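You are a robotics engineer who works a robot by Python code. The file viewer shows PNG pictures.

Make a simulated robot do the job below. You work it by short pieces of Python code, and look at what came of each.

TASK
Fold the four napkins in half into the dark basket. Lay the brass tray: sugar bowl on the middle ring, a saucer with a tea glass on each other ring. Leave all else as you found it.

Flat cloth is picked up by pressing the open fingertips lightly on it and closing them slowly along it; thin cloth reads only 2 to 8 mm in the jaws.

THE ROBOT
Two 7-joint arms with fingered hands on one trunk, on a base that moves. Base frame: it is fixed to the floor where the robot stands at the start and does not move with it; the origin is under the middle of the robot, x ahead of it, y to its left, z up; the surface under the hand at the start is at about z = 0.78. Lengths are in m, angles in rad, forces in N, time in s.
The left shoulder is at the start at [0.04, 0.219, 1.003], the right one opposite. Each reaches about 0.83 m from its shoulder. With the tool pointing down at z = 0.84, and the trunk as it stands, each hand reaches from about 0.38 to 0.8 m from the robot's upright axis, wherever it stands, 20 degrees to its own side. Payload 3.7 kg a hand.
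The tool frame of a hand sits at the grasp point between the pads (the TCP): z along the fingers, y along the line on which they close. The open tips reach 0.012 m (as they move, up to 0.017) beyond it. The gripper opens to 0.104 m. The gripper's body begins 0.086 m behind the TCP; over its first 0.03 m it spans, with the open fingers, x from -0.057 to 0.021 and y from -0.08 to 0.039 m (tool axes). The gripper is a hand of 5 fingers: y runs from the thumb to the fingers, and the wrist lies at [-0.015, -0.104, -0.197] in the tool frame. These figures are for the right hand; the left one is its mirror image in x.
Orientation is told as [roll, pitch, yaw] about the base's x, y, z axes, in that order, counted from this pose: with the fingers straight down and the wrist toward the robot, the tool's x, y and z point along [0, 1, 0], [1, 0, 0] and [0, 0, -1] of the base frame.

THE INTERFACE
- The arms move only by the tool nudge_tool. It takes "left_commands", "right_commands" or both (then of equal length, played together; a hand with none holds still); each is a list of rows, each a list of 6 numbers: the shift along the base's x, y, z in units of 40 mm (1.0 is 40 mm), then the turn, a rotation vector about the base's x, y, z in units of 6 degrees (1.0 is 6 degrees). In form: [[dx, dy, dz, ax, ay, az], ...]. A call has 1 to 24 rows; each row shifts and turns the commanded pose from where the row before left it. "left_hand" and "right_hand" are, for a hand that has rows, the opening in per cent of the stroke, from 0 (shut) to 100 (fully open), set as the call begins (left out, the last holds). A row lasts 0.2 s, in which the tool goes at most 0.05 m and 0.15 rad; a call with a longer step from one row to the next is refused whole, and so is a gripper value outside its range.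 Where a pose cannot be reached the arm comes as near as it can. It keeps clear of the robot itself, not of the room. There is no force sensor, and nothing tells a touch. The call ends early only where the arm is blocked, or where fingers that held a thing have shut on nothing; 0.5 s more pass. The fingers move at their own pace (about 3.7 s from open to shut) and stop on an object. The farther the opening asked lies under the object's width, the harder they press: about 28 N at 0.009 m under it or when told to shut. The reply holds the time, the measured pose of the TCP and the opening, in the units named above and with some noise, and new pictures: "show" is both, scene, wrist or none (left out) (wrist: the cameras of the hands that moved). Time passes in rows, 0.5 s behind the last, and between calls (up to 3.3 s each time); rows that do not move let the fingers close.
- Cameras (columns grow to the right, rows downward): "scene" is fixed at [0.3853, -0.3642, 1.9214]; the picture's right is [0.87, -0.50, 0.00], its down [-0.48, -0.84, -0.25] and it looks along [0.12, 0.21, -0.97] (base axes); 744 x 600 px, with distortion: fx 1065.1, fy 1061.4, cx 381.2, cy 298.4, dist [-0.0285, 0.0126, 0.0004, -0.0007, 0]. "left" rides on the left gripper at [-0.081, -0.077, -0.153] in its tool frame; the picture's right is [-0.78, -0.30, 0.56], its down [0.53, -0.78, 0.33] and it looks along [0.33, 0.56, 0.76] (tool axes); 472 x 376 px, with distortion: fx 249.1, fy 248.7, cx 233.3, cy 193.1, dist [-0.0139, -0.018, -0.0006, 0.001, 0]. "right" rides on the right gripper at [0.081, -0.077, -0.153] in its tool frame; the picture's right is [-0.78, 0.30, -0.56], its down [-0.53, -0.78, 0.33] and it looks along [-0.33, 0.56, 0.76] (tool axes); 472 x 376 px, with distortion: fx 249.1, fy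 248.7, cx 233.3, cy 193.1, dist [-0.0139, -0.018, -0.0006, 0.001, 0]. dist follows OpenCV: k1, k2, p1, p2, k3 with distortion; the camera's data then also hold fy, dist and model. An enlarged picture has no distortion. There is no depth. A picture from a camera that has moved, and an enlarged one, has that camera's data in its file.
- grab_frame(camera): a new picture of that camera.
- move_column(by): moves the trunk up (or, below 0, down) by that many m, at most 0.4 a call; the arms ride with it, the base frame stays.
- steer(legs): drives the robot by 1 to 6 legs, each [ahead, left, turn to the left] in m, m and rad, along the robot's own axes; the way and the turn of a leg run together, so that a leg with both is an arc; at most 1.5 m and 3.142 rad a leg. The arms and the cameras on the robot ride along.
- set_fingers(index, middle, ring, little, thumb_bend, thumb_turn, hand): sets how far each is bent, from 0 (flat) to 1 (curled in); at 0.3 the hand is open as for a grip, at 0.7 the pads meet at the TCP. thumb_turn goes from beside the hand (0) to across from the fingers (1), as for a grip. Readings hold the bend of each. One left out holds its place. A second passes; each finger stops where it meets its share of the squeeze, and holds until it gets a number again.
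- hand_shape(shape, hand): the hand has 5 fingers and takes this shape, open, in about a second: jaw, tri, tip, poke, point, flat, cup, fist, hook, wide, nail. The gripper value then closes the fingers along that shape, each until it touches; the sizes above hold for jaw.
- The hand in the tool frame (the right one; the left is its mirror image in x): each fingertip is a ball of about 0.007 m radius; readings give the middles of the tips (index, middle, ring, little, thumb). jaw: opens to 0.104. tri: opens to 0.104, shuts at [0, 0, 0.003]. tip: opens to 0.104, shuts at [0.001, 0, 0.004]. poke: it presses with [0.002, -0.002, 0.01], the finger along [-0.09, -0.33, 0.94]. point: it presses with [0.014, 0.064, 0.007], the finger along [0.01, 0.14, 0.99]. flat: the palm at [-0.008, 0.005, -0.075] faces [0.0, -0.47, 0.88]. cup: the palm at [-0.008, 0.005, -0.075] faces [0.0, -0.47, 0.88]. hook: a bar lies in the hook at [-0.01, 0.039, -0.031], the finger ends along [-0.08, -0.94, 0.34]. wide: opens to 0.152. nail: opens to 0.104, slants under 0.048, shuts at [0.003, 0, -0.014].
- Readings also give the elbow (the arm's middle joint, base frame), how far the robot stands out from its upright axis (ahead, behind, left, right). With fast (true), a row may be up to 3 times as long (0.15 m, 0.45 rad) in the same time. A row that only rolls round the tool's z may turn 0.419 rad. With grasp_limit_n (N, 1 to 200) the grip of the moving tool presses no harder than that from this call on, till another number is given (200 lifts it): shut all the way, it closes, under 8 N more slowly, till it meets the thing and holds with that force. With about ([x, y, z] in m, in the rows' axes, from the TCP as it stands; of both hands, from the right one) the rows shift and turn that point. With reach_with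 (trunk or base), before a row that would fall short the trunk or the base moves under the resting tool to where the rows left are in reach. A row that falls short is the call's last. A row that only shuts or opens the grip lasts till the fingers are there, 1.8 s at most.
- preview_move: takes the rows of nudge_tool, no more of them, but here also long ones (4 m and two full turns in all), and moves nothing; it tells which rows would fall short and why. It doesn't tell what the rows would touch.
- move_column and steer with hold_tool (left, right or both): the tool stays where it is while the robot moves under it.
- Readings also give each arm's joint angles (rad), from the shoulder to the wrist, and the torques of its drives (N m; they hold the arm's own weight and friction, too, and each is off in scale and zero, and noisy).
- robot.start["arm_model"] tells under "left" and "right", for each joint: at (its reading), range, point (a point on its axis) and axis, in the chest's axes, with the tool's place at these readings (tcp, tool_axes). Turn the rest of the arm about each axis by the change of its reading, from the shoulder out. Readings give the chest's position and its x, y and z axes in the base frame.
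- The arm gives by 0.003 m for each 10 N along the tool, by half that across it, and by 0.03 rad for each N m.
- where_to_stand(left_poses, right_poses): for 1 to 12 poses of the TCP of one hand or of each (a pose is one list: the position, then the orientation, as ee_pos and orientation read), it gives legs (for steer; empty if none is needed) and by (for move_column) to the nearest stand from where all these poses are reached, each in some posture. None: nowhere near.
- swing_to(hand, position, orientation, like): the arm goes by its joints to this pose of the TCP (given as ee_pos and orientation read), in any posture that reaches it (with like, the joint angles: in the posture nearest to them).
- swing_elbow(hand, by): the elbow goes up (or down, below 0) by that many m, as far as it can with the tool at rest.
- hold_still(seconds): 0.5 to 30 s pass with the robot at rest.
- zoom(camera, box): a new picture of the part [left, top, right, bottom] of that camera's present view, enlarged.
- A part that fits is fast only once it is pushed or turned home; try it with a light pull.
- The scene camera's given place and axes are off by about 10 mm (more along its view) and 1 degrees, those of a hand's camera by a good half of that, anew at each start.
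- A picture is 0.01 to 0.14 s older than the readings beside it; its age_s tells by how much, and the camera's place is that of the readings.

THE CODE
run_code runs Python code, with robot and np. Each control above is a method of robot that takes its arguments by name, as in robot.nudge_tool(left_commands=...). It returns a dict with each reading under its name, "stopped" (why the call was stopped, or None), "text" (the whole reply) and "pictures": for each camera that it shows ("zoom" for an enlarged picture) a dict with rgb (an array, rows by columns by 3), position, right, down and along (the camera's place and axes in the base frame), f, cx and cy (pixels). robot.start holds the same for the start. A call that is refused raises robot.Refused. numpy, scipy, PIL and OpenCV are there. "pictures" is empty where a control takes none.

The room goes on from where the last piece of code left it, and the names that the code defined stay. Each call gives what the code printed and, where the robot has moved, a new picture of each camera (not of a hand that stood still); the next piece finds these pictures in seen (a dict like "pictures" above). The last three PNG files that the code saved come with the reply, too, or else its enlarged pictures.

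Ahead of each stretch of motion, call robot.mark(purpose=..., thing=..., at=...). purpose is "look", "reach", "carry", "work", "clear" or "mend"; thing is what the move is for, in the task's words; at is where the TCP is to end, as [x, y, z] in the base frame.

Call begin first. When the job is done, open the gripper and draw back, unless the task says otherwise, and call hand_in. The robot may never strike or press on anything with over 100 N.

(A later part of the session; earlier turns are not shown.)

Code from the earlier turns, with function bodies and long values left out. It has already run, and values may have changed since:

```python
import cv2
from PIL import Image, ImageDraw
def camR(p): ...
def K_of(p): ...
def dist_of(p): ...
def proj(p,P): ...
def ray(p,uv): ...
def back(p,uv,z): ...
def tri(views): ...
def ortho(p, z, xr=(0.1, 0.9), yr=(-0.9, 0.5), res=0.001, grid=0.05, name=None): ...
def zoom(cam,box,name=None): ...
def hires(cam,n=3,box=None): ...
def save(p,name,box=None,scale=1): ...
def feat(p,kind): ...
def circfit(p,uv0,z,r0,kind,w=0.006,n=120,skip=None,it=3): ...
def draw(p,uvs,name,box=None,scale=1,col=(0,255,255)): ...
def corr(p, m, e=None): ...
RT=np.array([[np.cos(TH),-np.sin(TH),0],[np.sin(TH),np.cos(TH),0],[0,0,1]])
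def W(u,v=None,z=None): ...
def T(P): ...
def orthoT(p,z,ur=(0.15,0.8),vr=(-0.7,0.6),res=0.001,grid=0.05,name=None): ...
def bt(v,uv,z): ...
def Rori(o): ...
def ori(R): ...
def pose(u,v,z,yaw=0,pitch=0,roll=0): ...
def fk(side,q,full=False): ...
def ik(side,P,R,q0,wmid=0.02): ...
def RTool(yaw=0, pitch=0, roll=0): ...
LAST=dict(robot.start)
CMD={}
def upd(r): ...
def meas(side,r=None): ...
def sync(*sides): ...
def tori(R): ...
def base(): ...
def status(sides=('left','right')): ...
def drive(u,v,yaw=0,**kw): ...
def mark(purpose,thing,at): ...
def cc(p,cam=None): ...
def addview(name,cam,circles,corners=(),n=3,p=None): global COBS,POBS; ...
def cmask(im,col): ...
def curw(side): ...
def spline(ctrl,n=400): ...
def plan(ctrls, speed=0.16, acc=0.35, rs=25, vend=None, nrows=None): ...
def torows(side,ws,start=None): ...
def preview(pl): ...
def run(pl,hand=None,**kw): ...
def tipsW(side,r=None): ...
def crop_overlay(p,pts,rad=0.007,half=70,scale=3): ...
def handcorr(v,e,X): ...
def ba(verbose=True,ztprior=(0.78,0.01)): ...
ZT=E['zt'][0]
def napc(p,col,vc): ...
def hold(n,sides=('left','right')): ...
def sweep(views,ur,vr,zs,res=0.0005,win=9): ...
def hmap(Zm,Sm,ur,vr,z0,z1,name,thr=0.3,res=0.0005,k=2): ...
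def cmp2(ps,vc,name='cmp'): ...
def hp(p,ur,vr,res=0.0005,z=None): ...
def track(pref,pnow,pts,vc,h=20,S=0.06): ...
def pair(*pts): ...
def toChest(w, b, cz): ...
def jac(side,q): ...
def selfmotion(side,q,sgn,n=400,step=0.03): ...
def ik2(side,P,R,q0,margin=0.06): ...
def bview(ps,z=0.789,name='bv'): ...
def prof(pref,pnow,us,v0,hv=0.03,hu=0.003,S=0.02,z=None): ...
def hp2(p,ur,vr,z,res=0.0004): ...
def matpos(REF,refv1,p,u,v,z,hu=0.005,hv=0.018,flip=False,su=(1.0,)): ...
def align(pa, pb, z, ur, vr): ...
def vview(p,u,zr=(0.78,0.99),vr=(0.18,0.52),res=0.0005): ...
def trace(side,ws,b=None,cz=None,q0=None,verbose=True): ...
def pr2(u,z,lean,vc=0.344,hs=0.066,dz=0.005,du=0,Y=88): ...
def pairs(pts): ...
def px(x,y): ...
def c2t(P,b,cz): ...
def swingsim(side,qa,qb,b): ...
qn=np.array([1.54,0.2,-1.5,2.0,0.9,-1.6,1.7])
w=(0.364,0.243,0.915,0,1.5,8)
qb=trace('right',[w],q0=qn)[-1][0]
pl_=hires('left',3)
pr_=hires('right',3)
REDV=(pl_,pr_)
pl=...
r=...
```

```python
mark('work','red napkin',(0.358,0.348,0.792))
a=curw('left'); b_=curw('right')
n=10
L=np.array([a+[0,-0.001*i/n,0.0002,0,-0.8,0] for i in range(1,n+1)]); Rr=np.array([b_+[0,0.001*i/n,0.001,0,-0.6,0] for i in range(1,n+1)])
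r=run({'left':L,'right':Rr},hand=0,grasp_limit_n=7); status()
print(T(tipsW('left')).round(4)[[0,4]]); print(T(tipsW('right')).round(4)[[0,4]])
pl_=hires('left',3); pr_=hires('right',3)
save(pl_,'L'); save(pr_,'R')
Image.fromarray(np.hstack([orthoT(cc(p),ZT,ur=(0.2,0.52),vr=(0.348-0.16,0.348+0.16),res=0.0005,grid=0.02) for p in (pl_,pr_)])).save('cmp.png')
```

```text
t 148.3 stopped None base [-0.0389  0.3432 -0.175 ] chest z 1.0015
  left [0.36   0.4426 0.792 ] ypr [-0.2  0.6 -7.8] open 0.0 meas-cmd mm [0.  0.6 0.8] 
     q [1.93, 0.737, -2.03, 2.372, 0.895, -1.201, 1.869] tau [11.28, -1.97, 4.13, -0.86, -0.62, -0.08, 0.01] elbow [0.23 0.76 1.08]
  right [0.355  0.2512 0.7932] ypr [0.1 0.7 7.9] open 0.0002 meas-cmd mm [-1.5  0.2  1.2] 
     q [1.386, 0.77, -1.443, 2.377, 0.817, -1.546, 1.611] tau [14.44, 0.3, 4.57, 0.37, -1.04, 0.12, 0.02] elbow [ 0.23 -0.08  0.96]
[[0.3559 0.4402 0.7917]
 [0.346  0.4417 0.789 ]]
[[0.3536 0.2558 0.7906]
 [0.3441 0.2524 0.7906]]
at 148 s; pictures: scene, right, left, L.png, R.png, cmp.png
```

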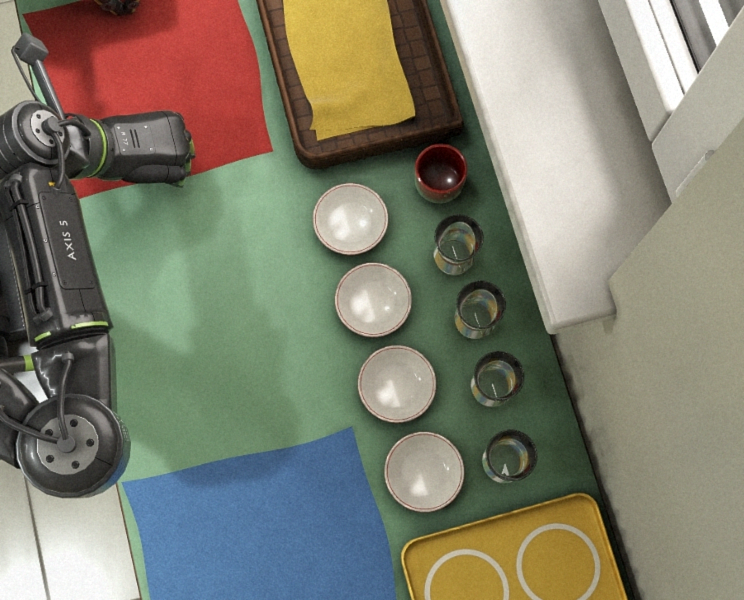

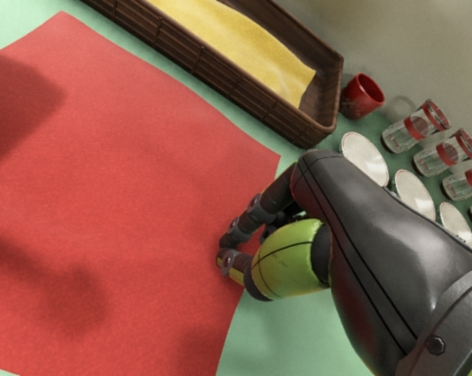

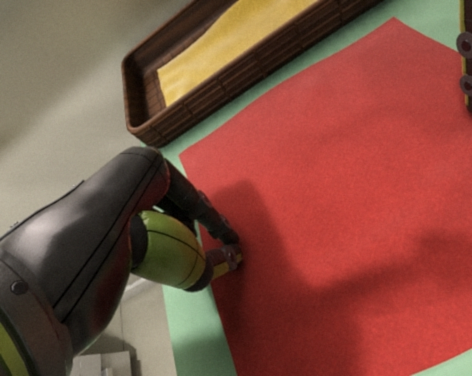

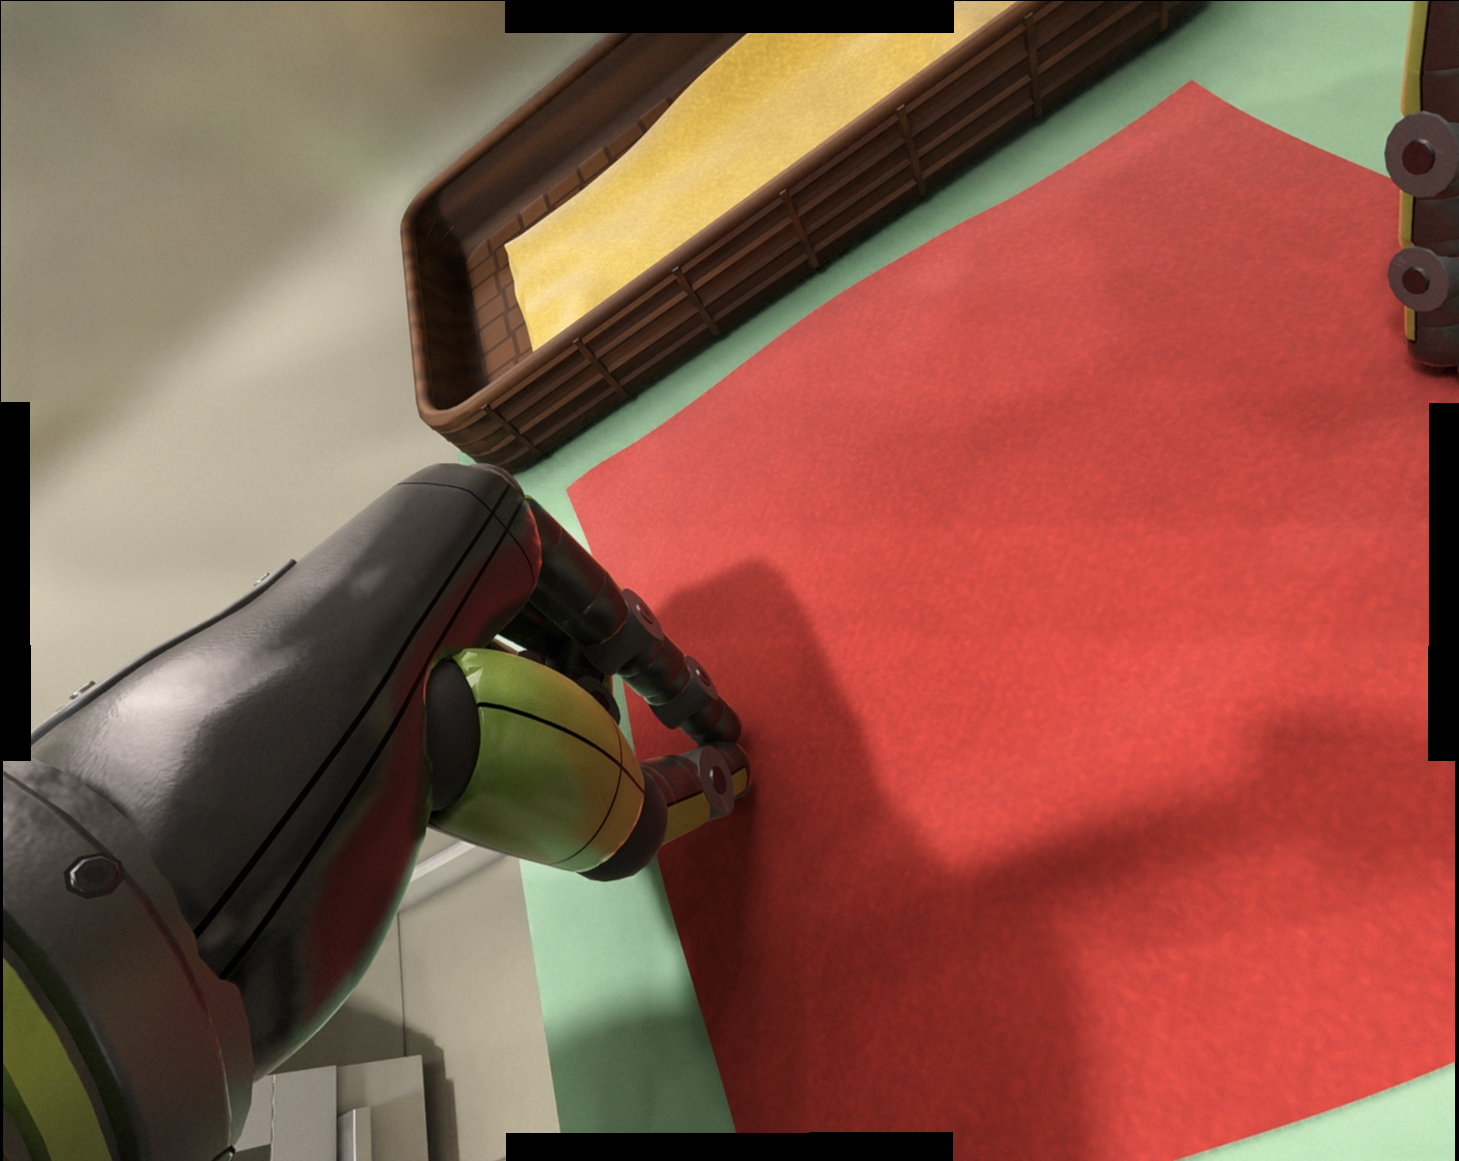

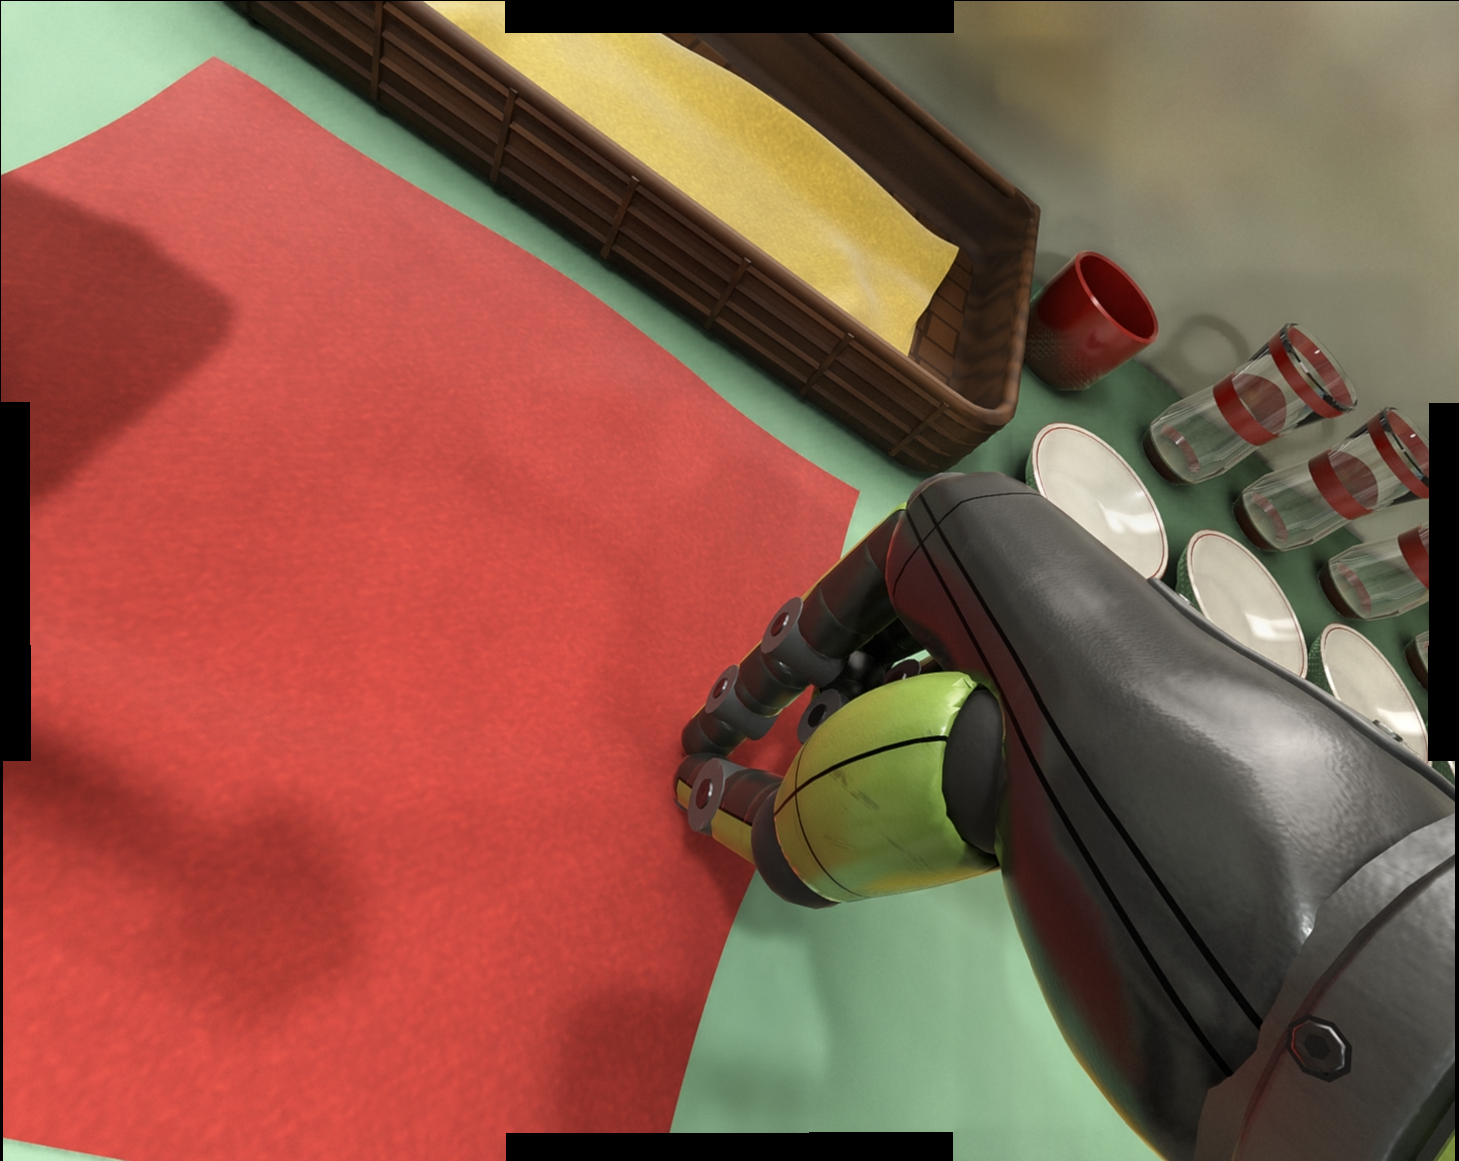

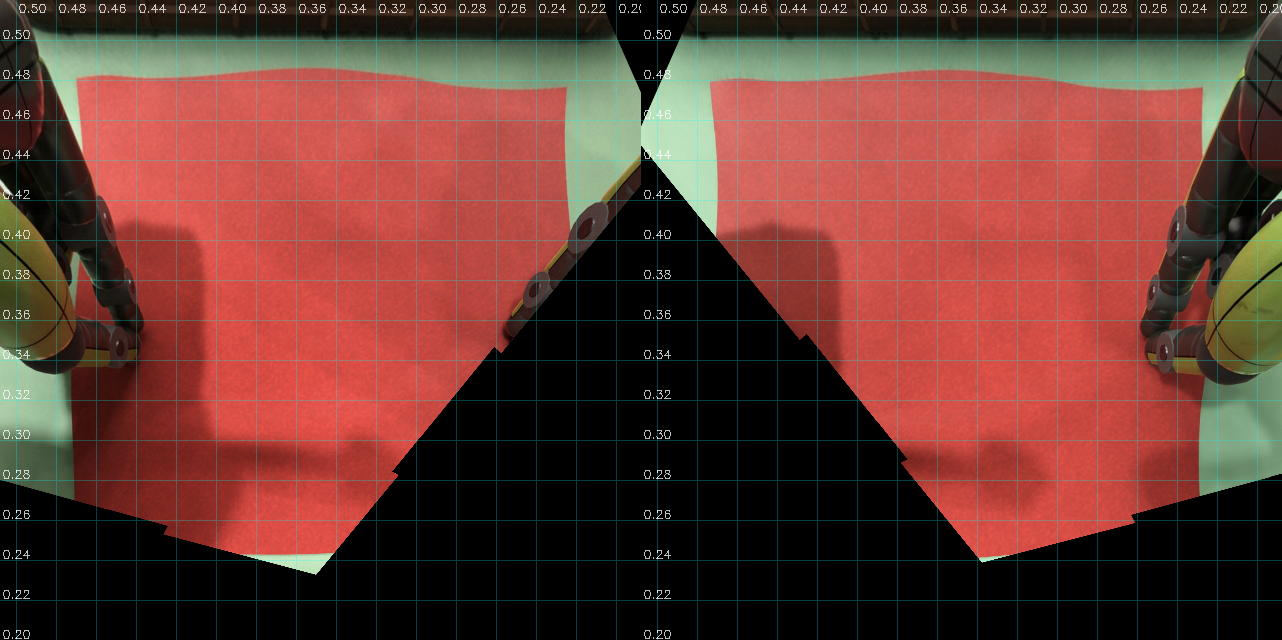

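```python
mark('mend','red napkin',(0.358,0.348,0.792))
pl=plan({'left':[(0.360,0.443,0.799,0,-1,-8)],'right':[(0.3565,0.250,0.800,0,-1,8)]},nrows=2)
pl={s:np.vstack([w,np.tile(w[-1],(3,1))]) for s,w in pl.items()}
r=run(pl,hand=42); status()
print(T(tipsW('left')).round(4)[[0,4]]); print(T(tipsW('right')).round(4)[[0,4]])
pl_=hires('left',3); pr_=hires('right',3); ps_=hires('scene',3,[0,0,300,220])
Image.fromarray(np.hstack([orthoT(cc(p),ZT,ur=(0.2,0.52),vr=(0.348-0.16,0.348+0.16),res=0.0006,grid=0.02) for p in (pl_,pr_,ps_)])).save('cmp.png')
```

```text
t 149.5 stopped None base [-0.0389  0.3432 -0.175 ] chest z 1.0016
  left [0.361  0.4437 0.798 ] ypr [-0.2 -0.9 -7.7] open 0.044 meas-cmd mm [ 1.   0.7 -1. ] 
     q [1.951, 0.744, -2.018, 2.356, 0.962, -1.189, 1.829] tau [11.94, -2.08, 4.43, -0.41, -0.59, -0.11, 0.05] elbow [0.23 0.76 1.09]
  right [0.3565 0.2502 0.7997] ypr [ 0.1 -0.7  8.2] open 0.0438 meas-cmd mm [-0.   0.2 -0.3] 
     q [1.401, 0.773, -1.419, 2.363, 0.874, -1.545, 1.593] tau [15.93, -0.28, 5.16, 1.58, -0.75, 0.24, 0.08] elbow [ 0.23 -0.08  0.96]
[[0.3894 0.4431 0.7939]
 [0.3309 0.4436 0.7954]]
[[0.3842 0.2507 0.7961]
 [0.3263 0.2503 0.7967]]
at 150 s; pictures: scene, right, left, cmp.png
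```

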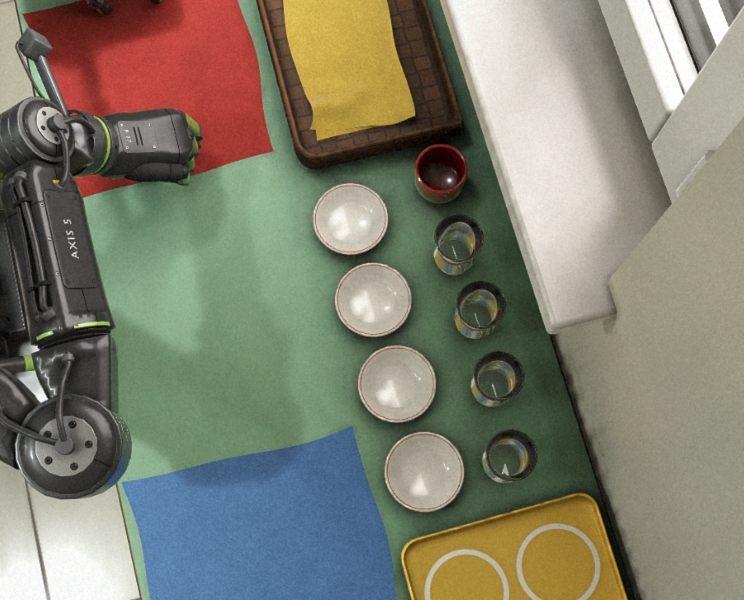

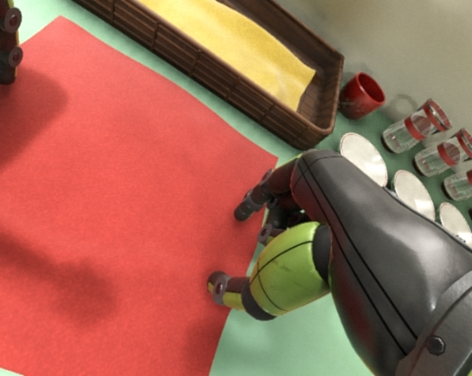

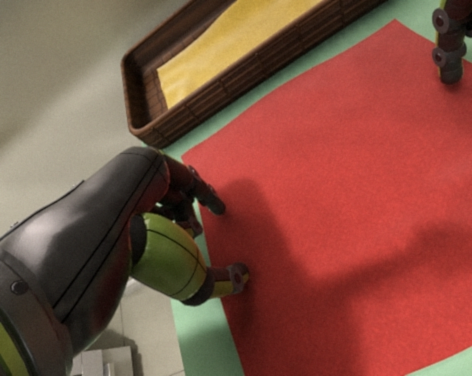

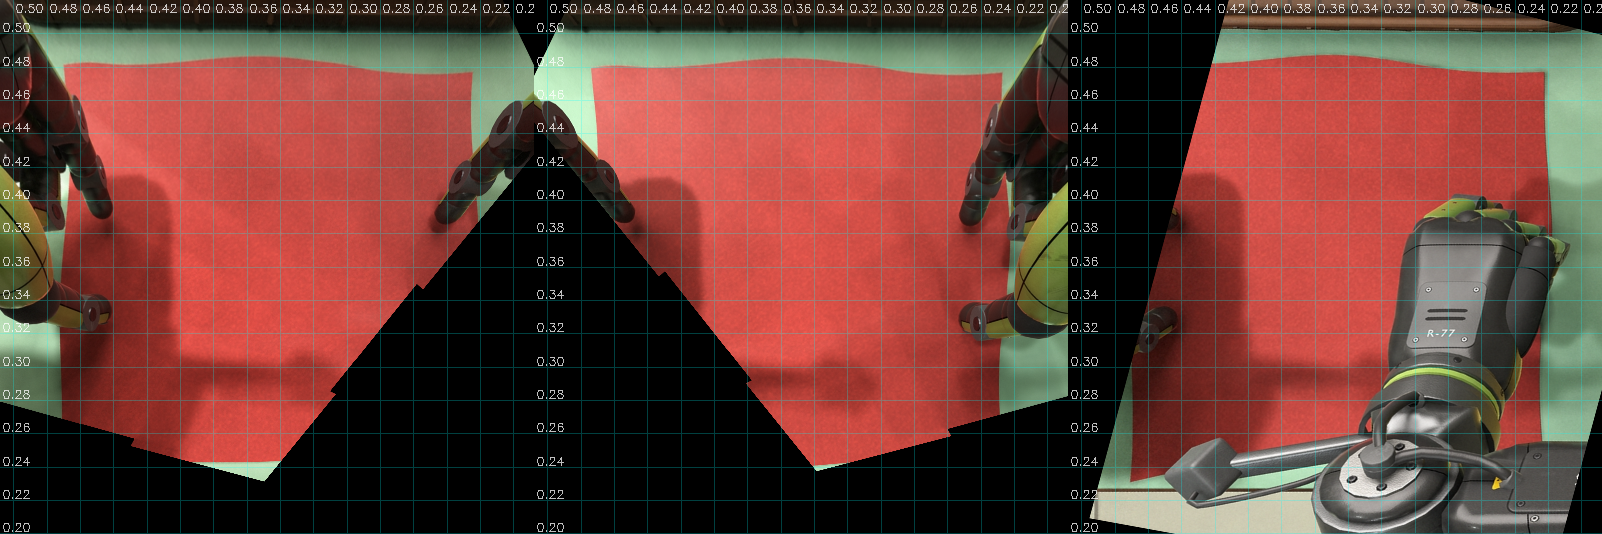

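```python
for ref,now,v in ((REDV[0],pl_,0.415),(REDV[1],pr_,0.285)):
    o=track(cc(ref),cc(now),[(u,v) for u in np.arange(0.30,0.45,0.015)],0.348,h=18,S=0.02)
    print(np.c_[o[:,0],(o[:,0]-o[:,2])*1000,(o[:,1]-o[:,3])*1000,o[:,4]].round(3))
```

```text
[[ 0.3    2.5   -1.5    0.647]
 [ 0.315  2.    -1.     0.585]
 [ 0.33   1.    -0.5    0.566]
 [ 0.345  0.5   -0.5    0.645]
 [ 0.36   0.     0.     0.606]
 [ 0.375  0.     0.     0.588]
 [ 0.39  -0.5    0.     0.665]
 [ 0.405 -0.5    0.     0.476]
 [ 0.42  -0.5    0.     0.423]
 [ 0.435 -1.     0.     0.75 ]
 [ 0.45  -1.     0.     0.856]]
[[ 0.3   11.    -0.5    0.689]
 [ 0.315 10.    -0.5    0.584]
 [ 0.33   8.     0.     0.463]
 [ 0.345  6.     0.5    0.62 ]
 [ 0.36   4.5    0.5    0.72 ]
 [ 0.375  3.5    1.     0.747]
 [ 0.39   2.5    1.5    0.788]
 [ 0.405  1.5    2.     0.772]
 [ 0.42   1.     2.     0.786]
 [ 0.435  0.     2.     0.822]
 [ 0.45   0.     2.     0.837]]
at 150 s; pictures: none, as the robot has not moved
```

```python
pl=plan({'left':[(0.3595,0.443,0.790,0,-1.4,-8)],'right':[(0.362,0.2505,0.791,0,-1.4,8)]},nrows=3)
r=run(pl); status()
print(T(tipsW('left')).round(4)[[0,4]]); print(T(tipsW('right')).round(4)[[0,4]])
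print(LAST['left_fingertips'][0],LAST['left_fingertips'][4],LAST['right_fingertips'][0],LAST['right_fingertips'][4])
a=zoom('left',[190,190,290,300]); b=zoom('right',[180,195,280,305])
Image.fromarray(np.hstack([cv2.resize(x['rgb'],None,fx=1.5,fy=1.5,interpolation=cv2.INTER_CUBIC) for x in (a,b)])).save('z2.png')
```

```text
t 150.6 stopped None base [-0.039   0.3432 -0.175 ] chest z 1.0016
  left [0.361  0.444  0.7923] ypr [-0.1 -0.8 -8.2] open 0.0449 meas-cmd mm [1.5 1.  2.3] 
     q [1.93, 0.749, -2.023, 2.356, 0.932, -1.183, 1.84] tau [10.28, -1.77, 2.85, 0.01, 0.16, 0.21, -0.04] elbow [0.23 0.76 1.08]
  right [0.3614 0.2501 0.7938] ypr [ 0.1 -1.   7.9] open 0.0425 meas-cmd mm [-0.6 -0.4  2.8] 
     q [1.389, 0.768, -1.428, 2.337, 0.862, -1.531, 1.578] tau [13.78, 0.21, 3.82, 1.16, -0.19, 0.12, 0.09] elbow [ 0.23 -0.08  0.96]
[[0.3895 0.4435 0.7882]
 [0.3309 0.4439 0.7896]]
[[0.3883 0.2511 0.7893]
 [0.3312 0.2502 0.7909]]
[0.0, 0.0285, 0.0037] [0.0002, -0.0301, 0.0031] [0.0004, 0.027, 0.0041] [-0.0003, -0.0301, 0.0034]
at 151 s; pictures: scene, right, left, z2.png
```

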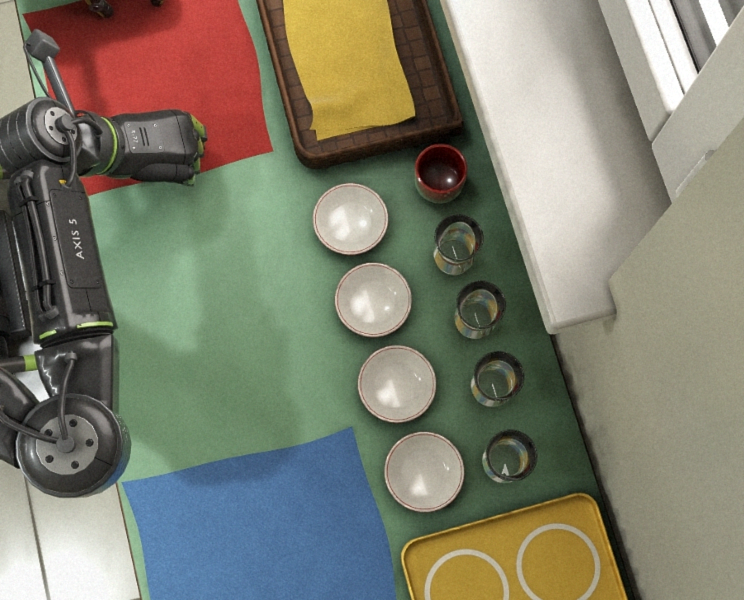

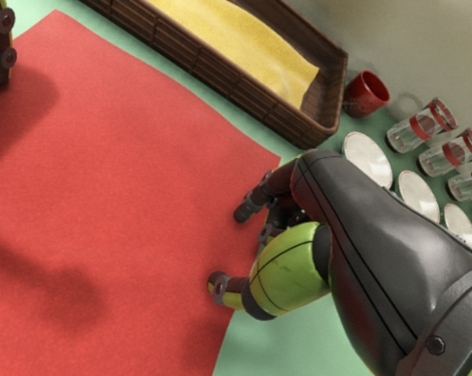

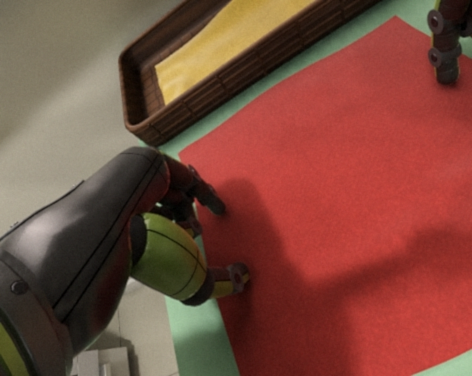

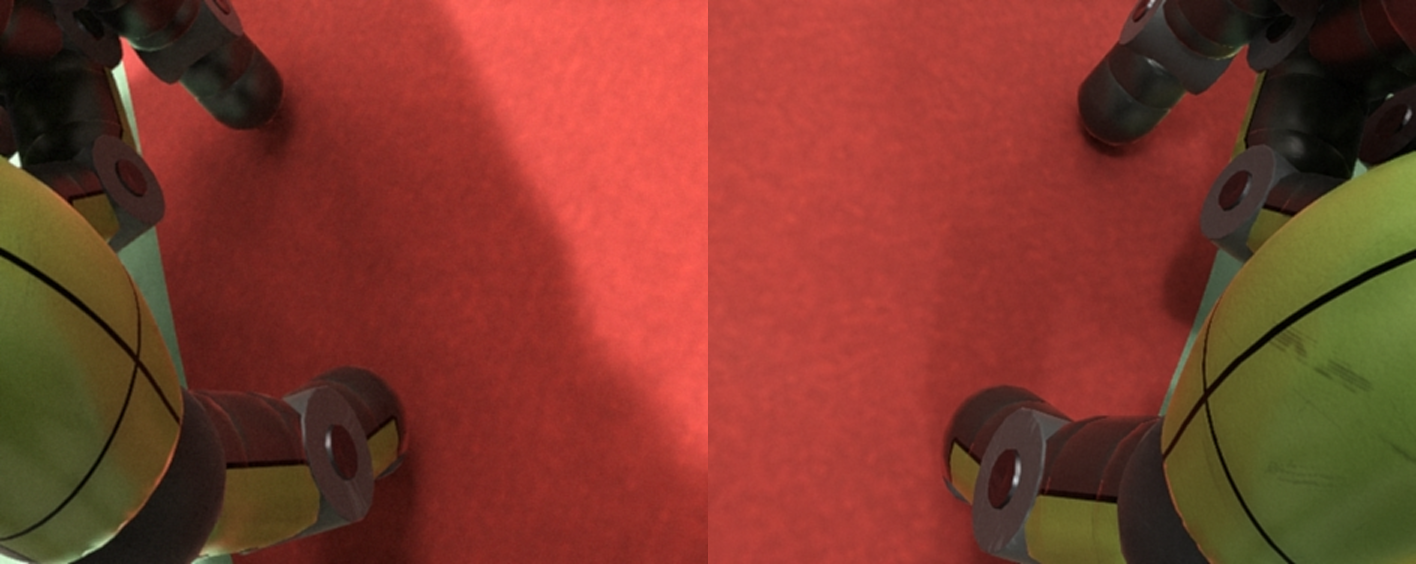

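```python
mark('work','red napkin',(0.36,0.348,0.792))
pl=plan({'left':[(0.3595,0.443,0.7895,0,-0.6,-8)],'right':[(0.362,0.2505,0.7905,0,-0.3,8)]},nrows=1)
r=run(pl); status()
print(T(tipsW('left')).round(4)[[0,4]]); print(T(tipsW('right')).round(4)[[0,4]])
r=run(hold(5),hand=0,grasp_limit_n=7); status()
print(T(tipsW('left')).round(4)[[0,4]]); print(T(tipsW('right')).round(4)[[0,4]])
pl_=hires('left',3); pr_=hires('right',3)
save(pl_,'L'); save(pr_,'R')
Image.fromarray(np.hstack([orthoT(cc(p),ZT,ur=(0.2,0.52),vr=(0.348-0.16,0.348+0.16),res=0.0005,grid=0.02) for p in (pl_,pr_)])).save('cmp.png')
```

```text
t 151.3 stopped None base [-0.039   0.3432 -0.175 ] chest z 1.0015
  left [0.361  0.4441 0.7919] ypr [ 0.1 -0.1 -8.2] open 0.0449 meas-cmd mm [1.5 1.1 2.4] 
     q [1.925, 0.747, -2.023, 2.363, 0.909, -1.192, 1.857] tau [10.04, -2.37, 3.2, -0.09, 0.15, 0.27, -0.04] elbow [0.23 0.76 1.08]
  right [0.3603 0.2509 0.7937] ypr [ 0.1 -0.   7.9] open 0.0411 meas-cmd mm [-1.7  0.4  3.2] 
     q [1.384, 0.768, -1.433, 2.351, 0.836, -1.536, 1.588] tau [12.6, 0.07, 3.59, 0.5, -0.49, 0.19, 0.08] elbow [ 0.23 -0.08  0.96]
[[0.3895 0.4437 0.7882]
 [0.3309 0.4438 0.7889]]
[[0.3873 0.2519 0.7897]
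 [0.3302 0.251  0.7903]]
t 155.6 stopped None base [-0.0389  0.3432 -0.175 ] chest z 1.0015
  left [0.3616 0.4434 0.7908] ypr [ 0.1 -0.3 -8.3] open 0.0119 meas-cmd mm [2.1 0.4 1.3] 
     q [1.923, 0.745, -2.025, 2.361, 0.911, -1.19, 1.855] tau [10.52, -2.34, 3.27, 0.19, 0.18, -0.03, -0.08] elbow [0.23 0.76 1.08]
  right [0.3614 0.251  0.7925] ypr [ 0.2 -0.3  7.9] open 0.0112 meas-cmd mm [-0.6  0.5  2. ] 
     q [1.384, 0.768, -1.433, 2.346, 0.841, -1.532, 1.585] tau [14.18, 0.6, 4.17, 0.24, -0.64, 0.02, 0.02] elbow [ 0.23 -0.08  0.96]
[[0.3775 0.442  0.7882]
 [0.3665 0.4421 0.791 ]]
[[0.3735 0.2527 0.7896]
 [0.3565 0.2523 0.791 ]]
at 156 s; pictures: scene, right, left, L.png, R.png, cmp.png
```

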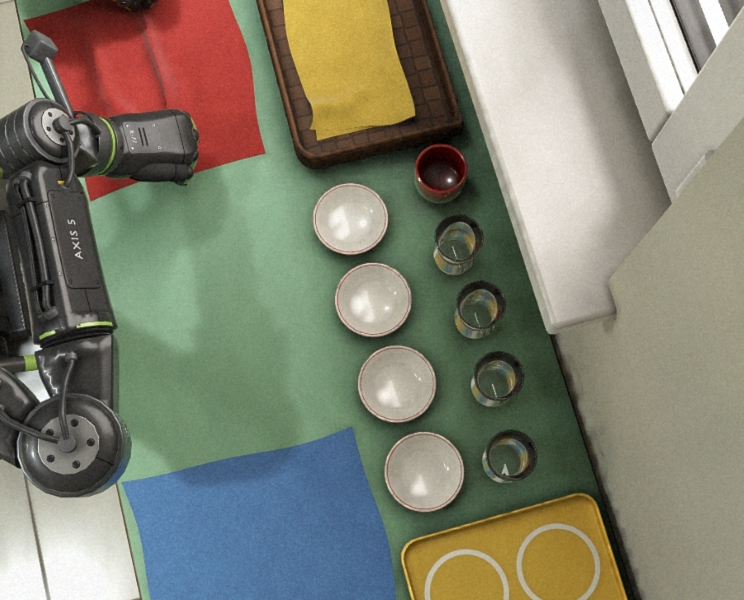

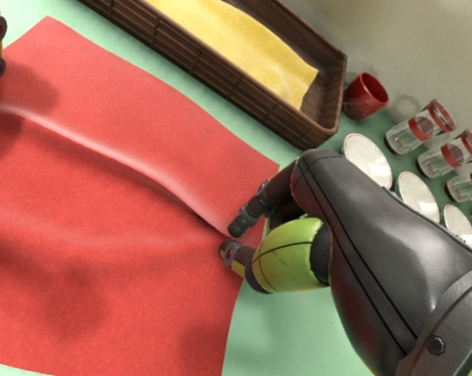

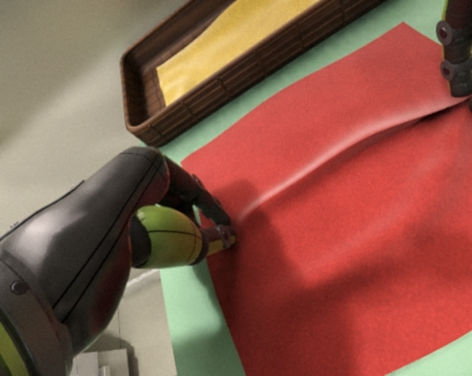

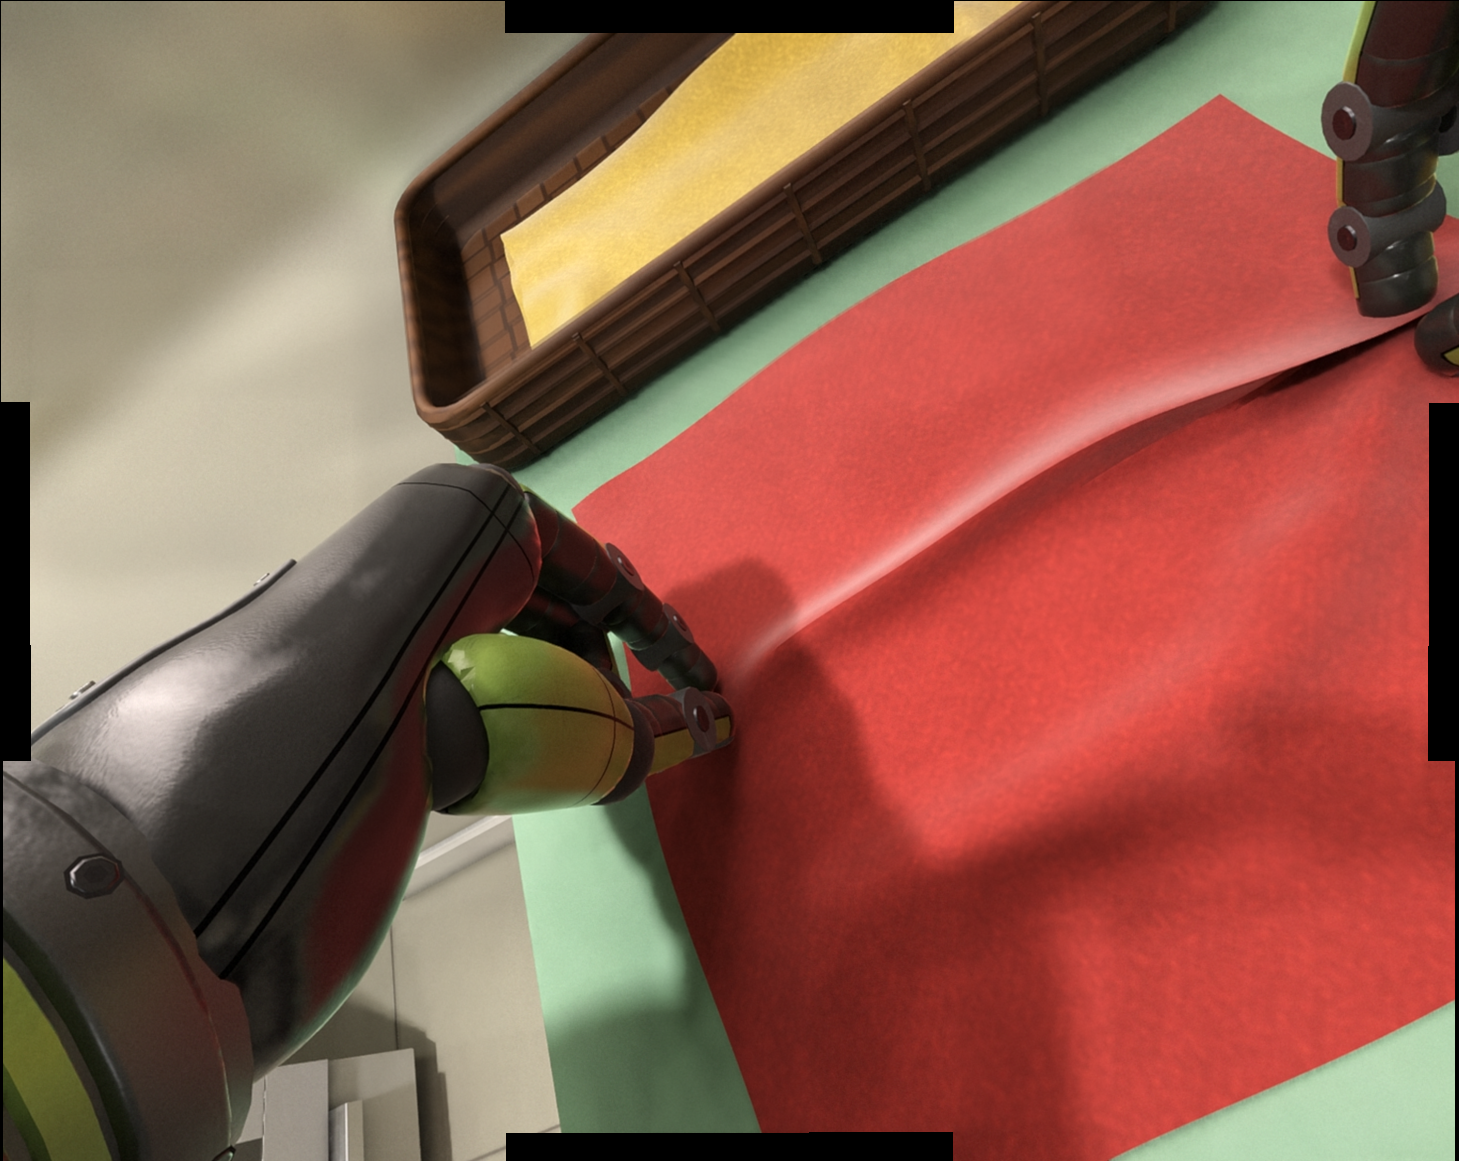

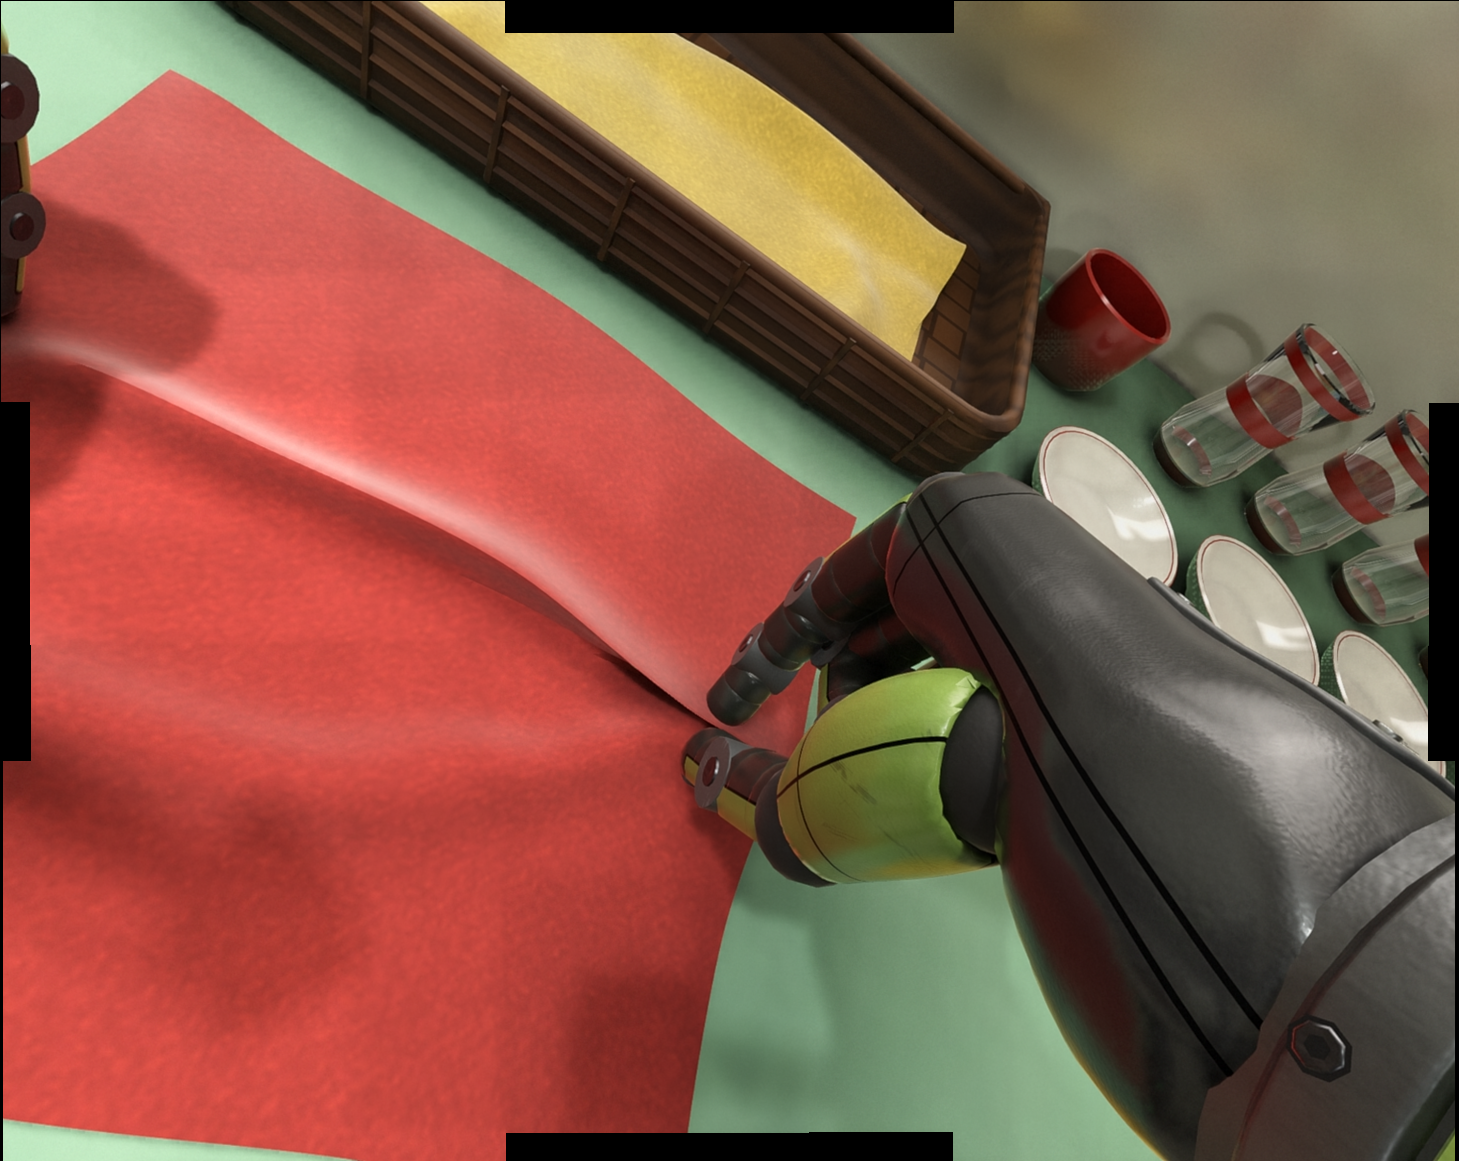

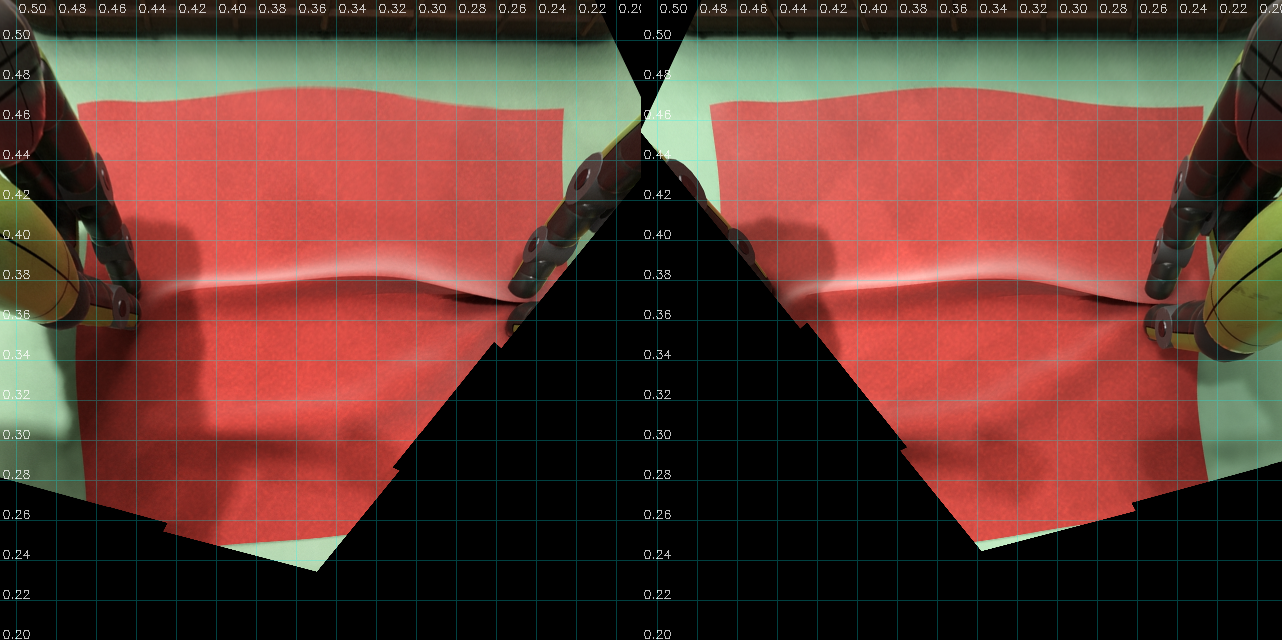

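```python
for ref,now,vs in ((REDV[0],pl_,(0.425,0.40)),(REDV[1],pr_,(0.275,0.30))):
  for v in vs:
    o=track(cc(ref),cc(now),[(u,v) for u in np.arange(0.275,0.45,0.015)],0.348,h=14,S=0.04)
    print(v); print(np.c_[o[:,0],o[:,2],(o[:,0]-o[:,2])*1000,(o[:,1]-o[:,3])*1000,o[:,4]].round(3))
a=zoom('left',[190,190,270,260]); b=zoom('right',[195,195,275,265])
Image.fromarray(np.hstack([cv2.resize(np.clip((x['rgb']/255.)**0.6*300,0,255).astype(np.uint8),None,fx=1.6,fy=1.6,interpolation=cv2.INTER_CUBIC) for x in (a,b)])).save('z2.png')
ps_=zoom('scene',[0,0,200,160],'zs')
print(LAST['left_bend'],LAST['right_bend'],LAST['left_fingertips'],LAST['right_fingertips'])
```

```text
0.425
[[  0.275   0.27    4.5    -8.5     0.433]
 [  0.29    0.286   4.     -6.5     0.46 ]
 [  0.305   0.301   4.     -4.      0.478]
 [  0.32    0.319   1.5    -3.5     0.423]
 [  0.335   0.335   0.5    -2.5     0.58 ]
 [  0.35    0.36   -9.5     9.      0.331]
 [  0.365   0.366  -1.      1.5     0.281]
 [  0.38    0.417 -36.5    -6.5     0.324]
 [  0.395   0.407 -12.     -0.5     0.689]
 [  0.41    0.428 -18.     17.5     0.599]
 [  0.425   0.438 -12.5    -1.      0.802]
 [  0.44    0.453 -12.5    -1.      0.787]]
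0.4
[[  0.275   0.267   8.     -8.5     0.472]
 [  0.29    0.283   7.5    -6.5     0.432]
 [  0.305   0.298   7.5    -4.      0.393]
 [  0.32    0.334 -13.5    10.5     0.398]
 [  0.335   0.332   3.5    -2.      0.492]
 [  0.35    0.347   3.     -1.      0.437]
 [  0.365   0.344  21.     14.      0.375]
 [  0.38    0.387  -7.    -17.5     0.371]
 [  0.395   0.406 -10.5     0.5     0.566]
 [  0.41    0.421 -11.      0.5     0.797]
 [  0.425   0.437 -11.5     0.5     0.792]
 [  0.44    0.452 -11.5     0.5     0.809]]
0.275
[[  0.275   0.262  13.      2.      0.313]
 [  0.29    0.263  27.     -5.5     0.486]
 [  0.305   0.278  27.5    -3.      0.474]
 [  0.32    0.292  28.     -1.      0.443]
 [  0.335   0.307  28.      0.      0.496]
 [  0.35    0.373 -22.5     3.      0.321]
 [  0.365   0.405 -40.     -8.5     0.331]
 [  0.38    0.38    0.5   -18.      0.33 ]
 [  0.395   0.404  -8.5     2.      0.765]
 [  0.41    0.419  -9.      2.      0.85 ]
 [  0.425   0.434  -9.      2.      0.863]
 [  0.44    0.449  -9.      1.5     0.873]]
0.3
[[  0.275   0.252  22.5    -7.5     0.474]
 [  0.29    0.267  23.     -6.      0.477]
 [  0.305   0.282  23.5    -3.5     0.457]
 [  0.32    0.297  23.     -2.5     0.503]
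 [  0.335   0.297  38.    -10.5     0.366]
 [  0.35    0.335  15.      0.      0.483]
 [  0.365   0.349  16.      1.      0.484]
 [  0.38    0.374   6.      8.      0.299]
 [  0.395   0.403  -8.      2.      0.574]
 [  0.41    0.419  -8.5     1.5     0.861]
 [  0.425   0.434  -8.5     1.5     0.844]
 [  0.44    0.449  -9.      1.5     0.841]]
[0.64, 0.96, 0.98, 0.99, 0.71, 1.0] [0.67, 1.0, 1.0, 1.0, 0.72, 1.0] [[-0.001, 0.0159, 0.0027], [0.0083, -0.0035, -0.0506], [0.0251, -0.0074, -0.0591], [0.036, -0.0076, -0.0645], [-0.0013, 0.0049, 0.0]] [[0.0012, 0.0121, 0.003], [-0.0082, -0.0033, -0.059], [-0.0246, -0.0034, -0.0646], [-0.0377, -0.0053, -0.0706], [0.001, -0.0049, 0.0017]]
at 156 s; pictures: z2.png, zs.png
```

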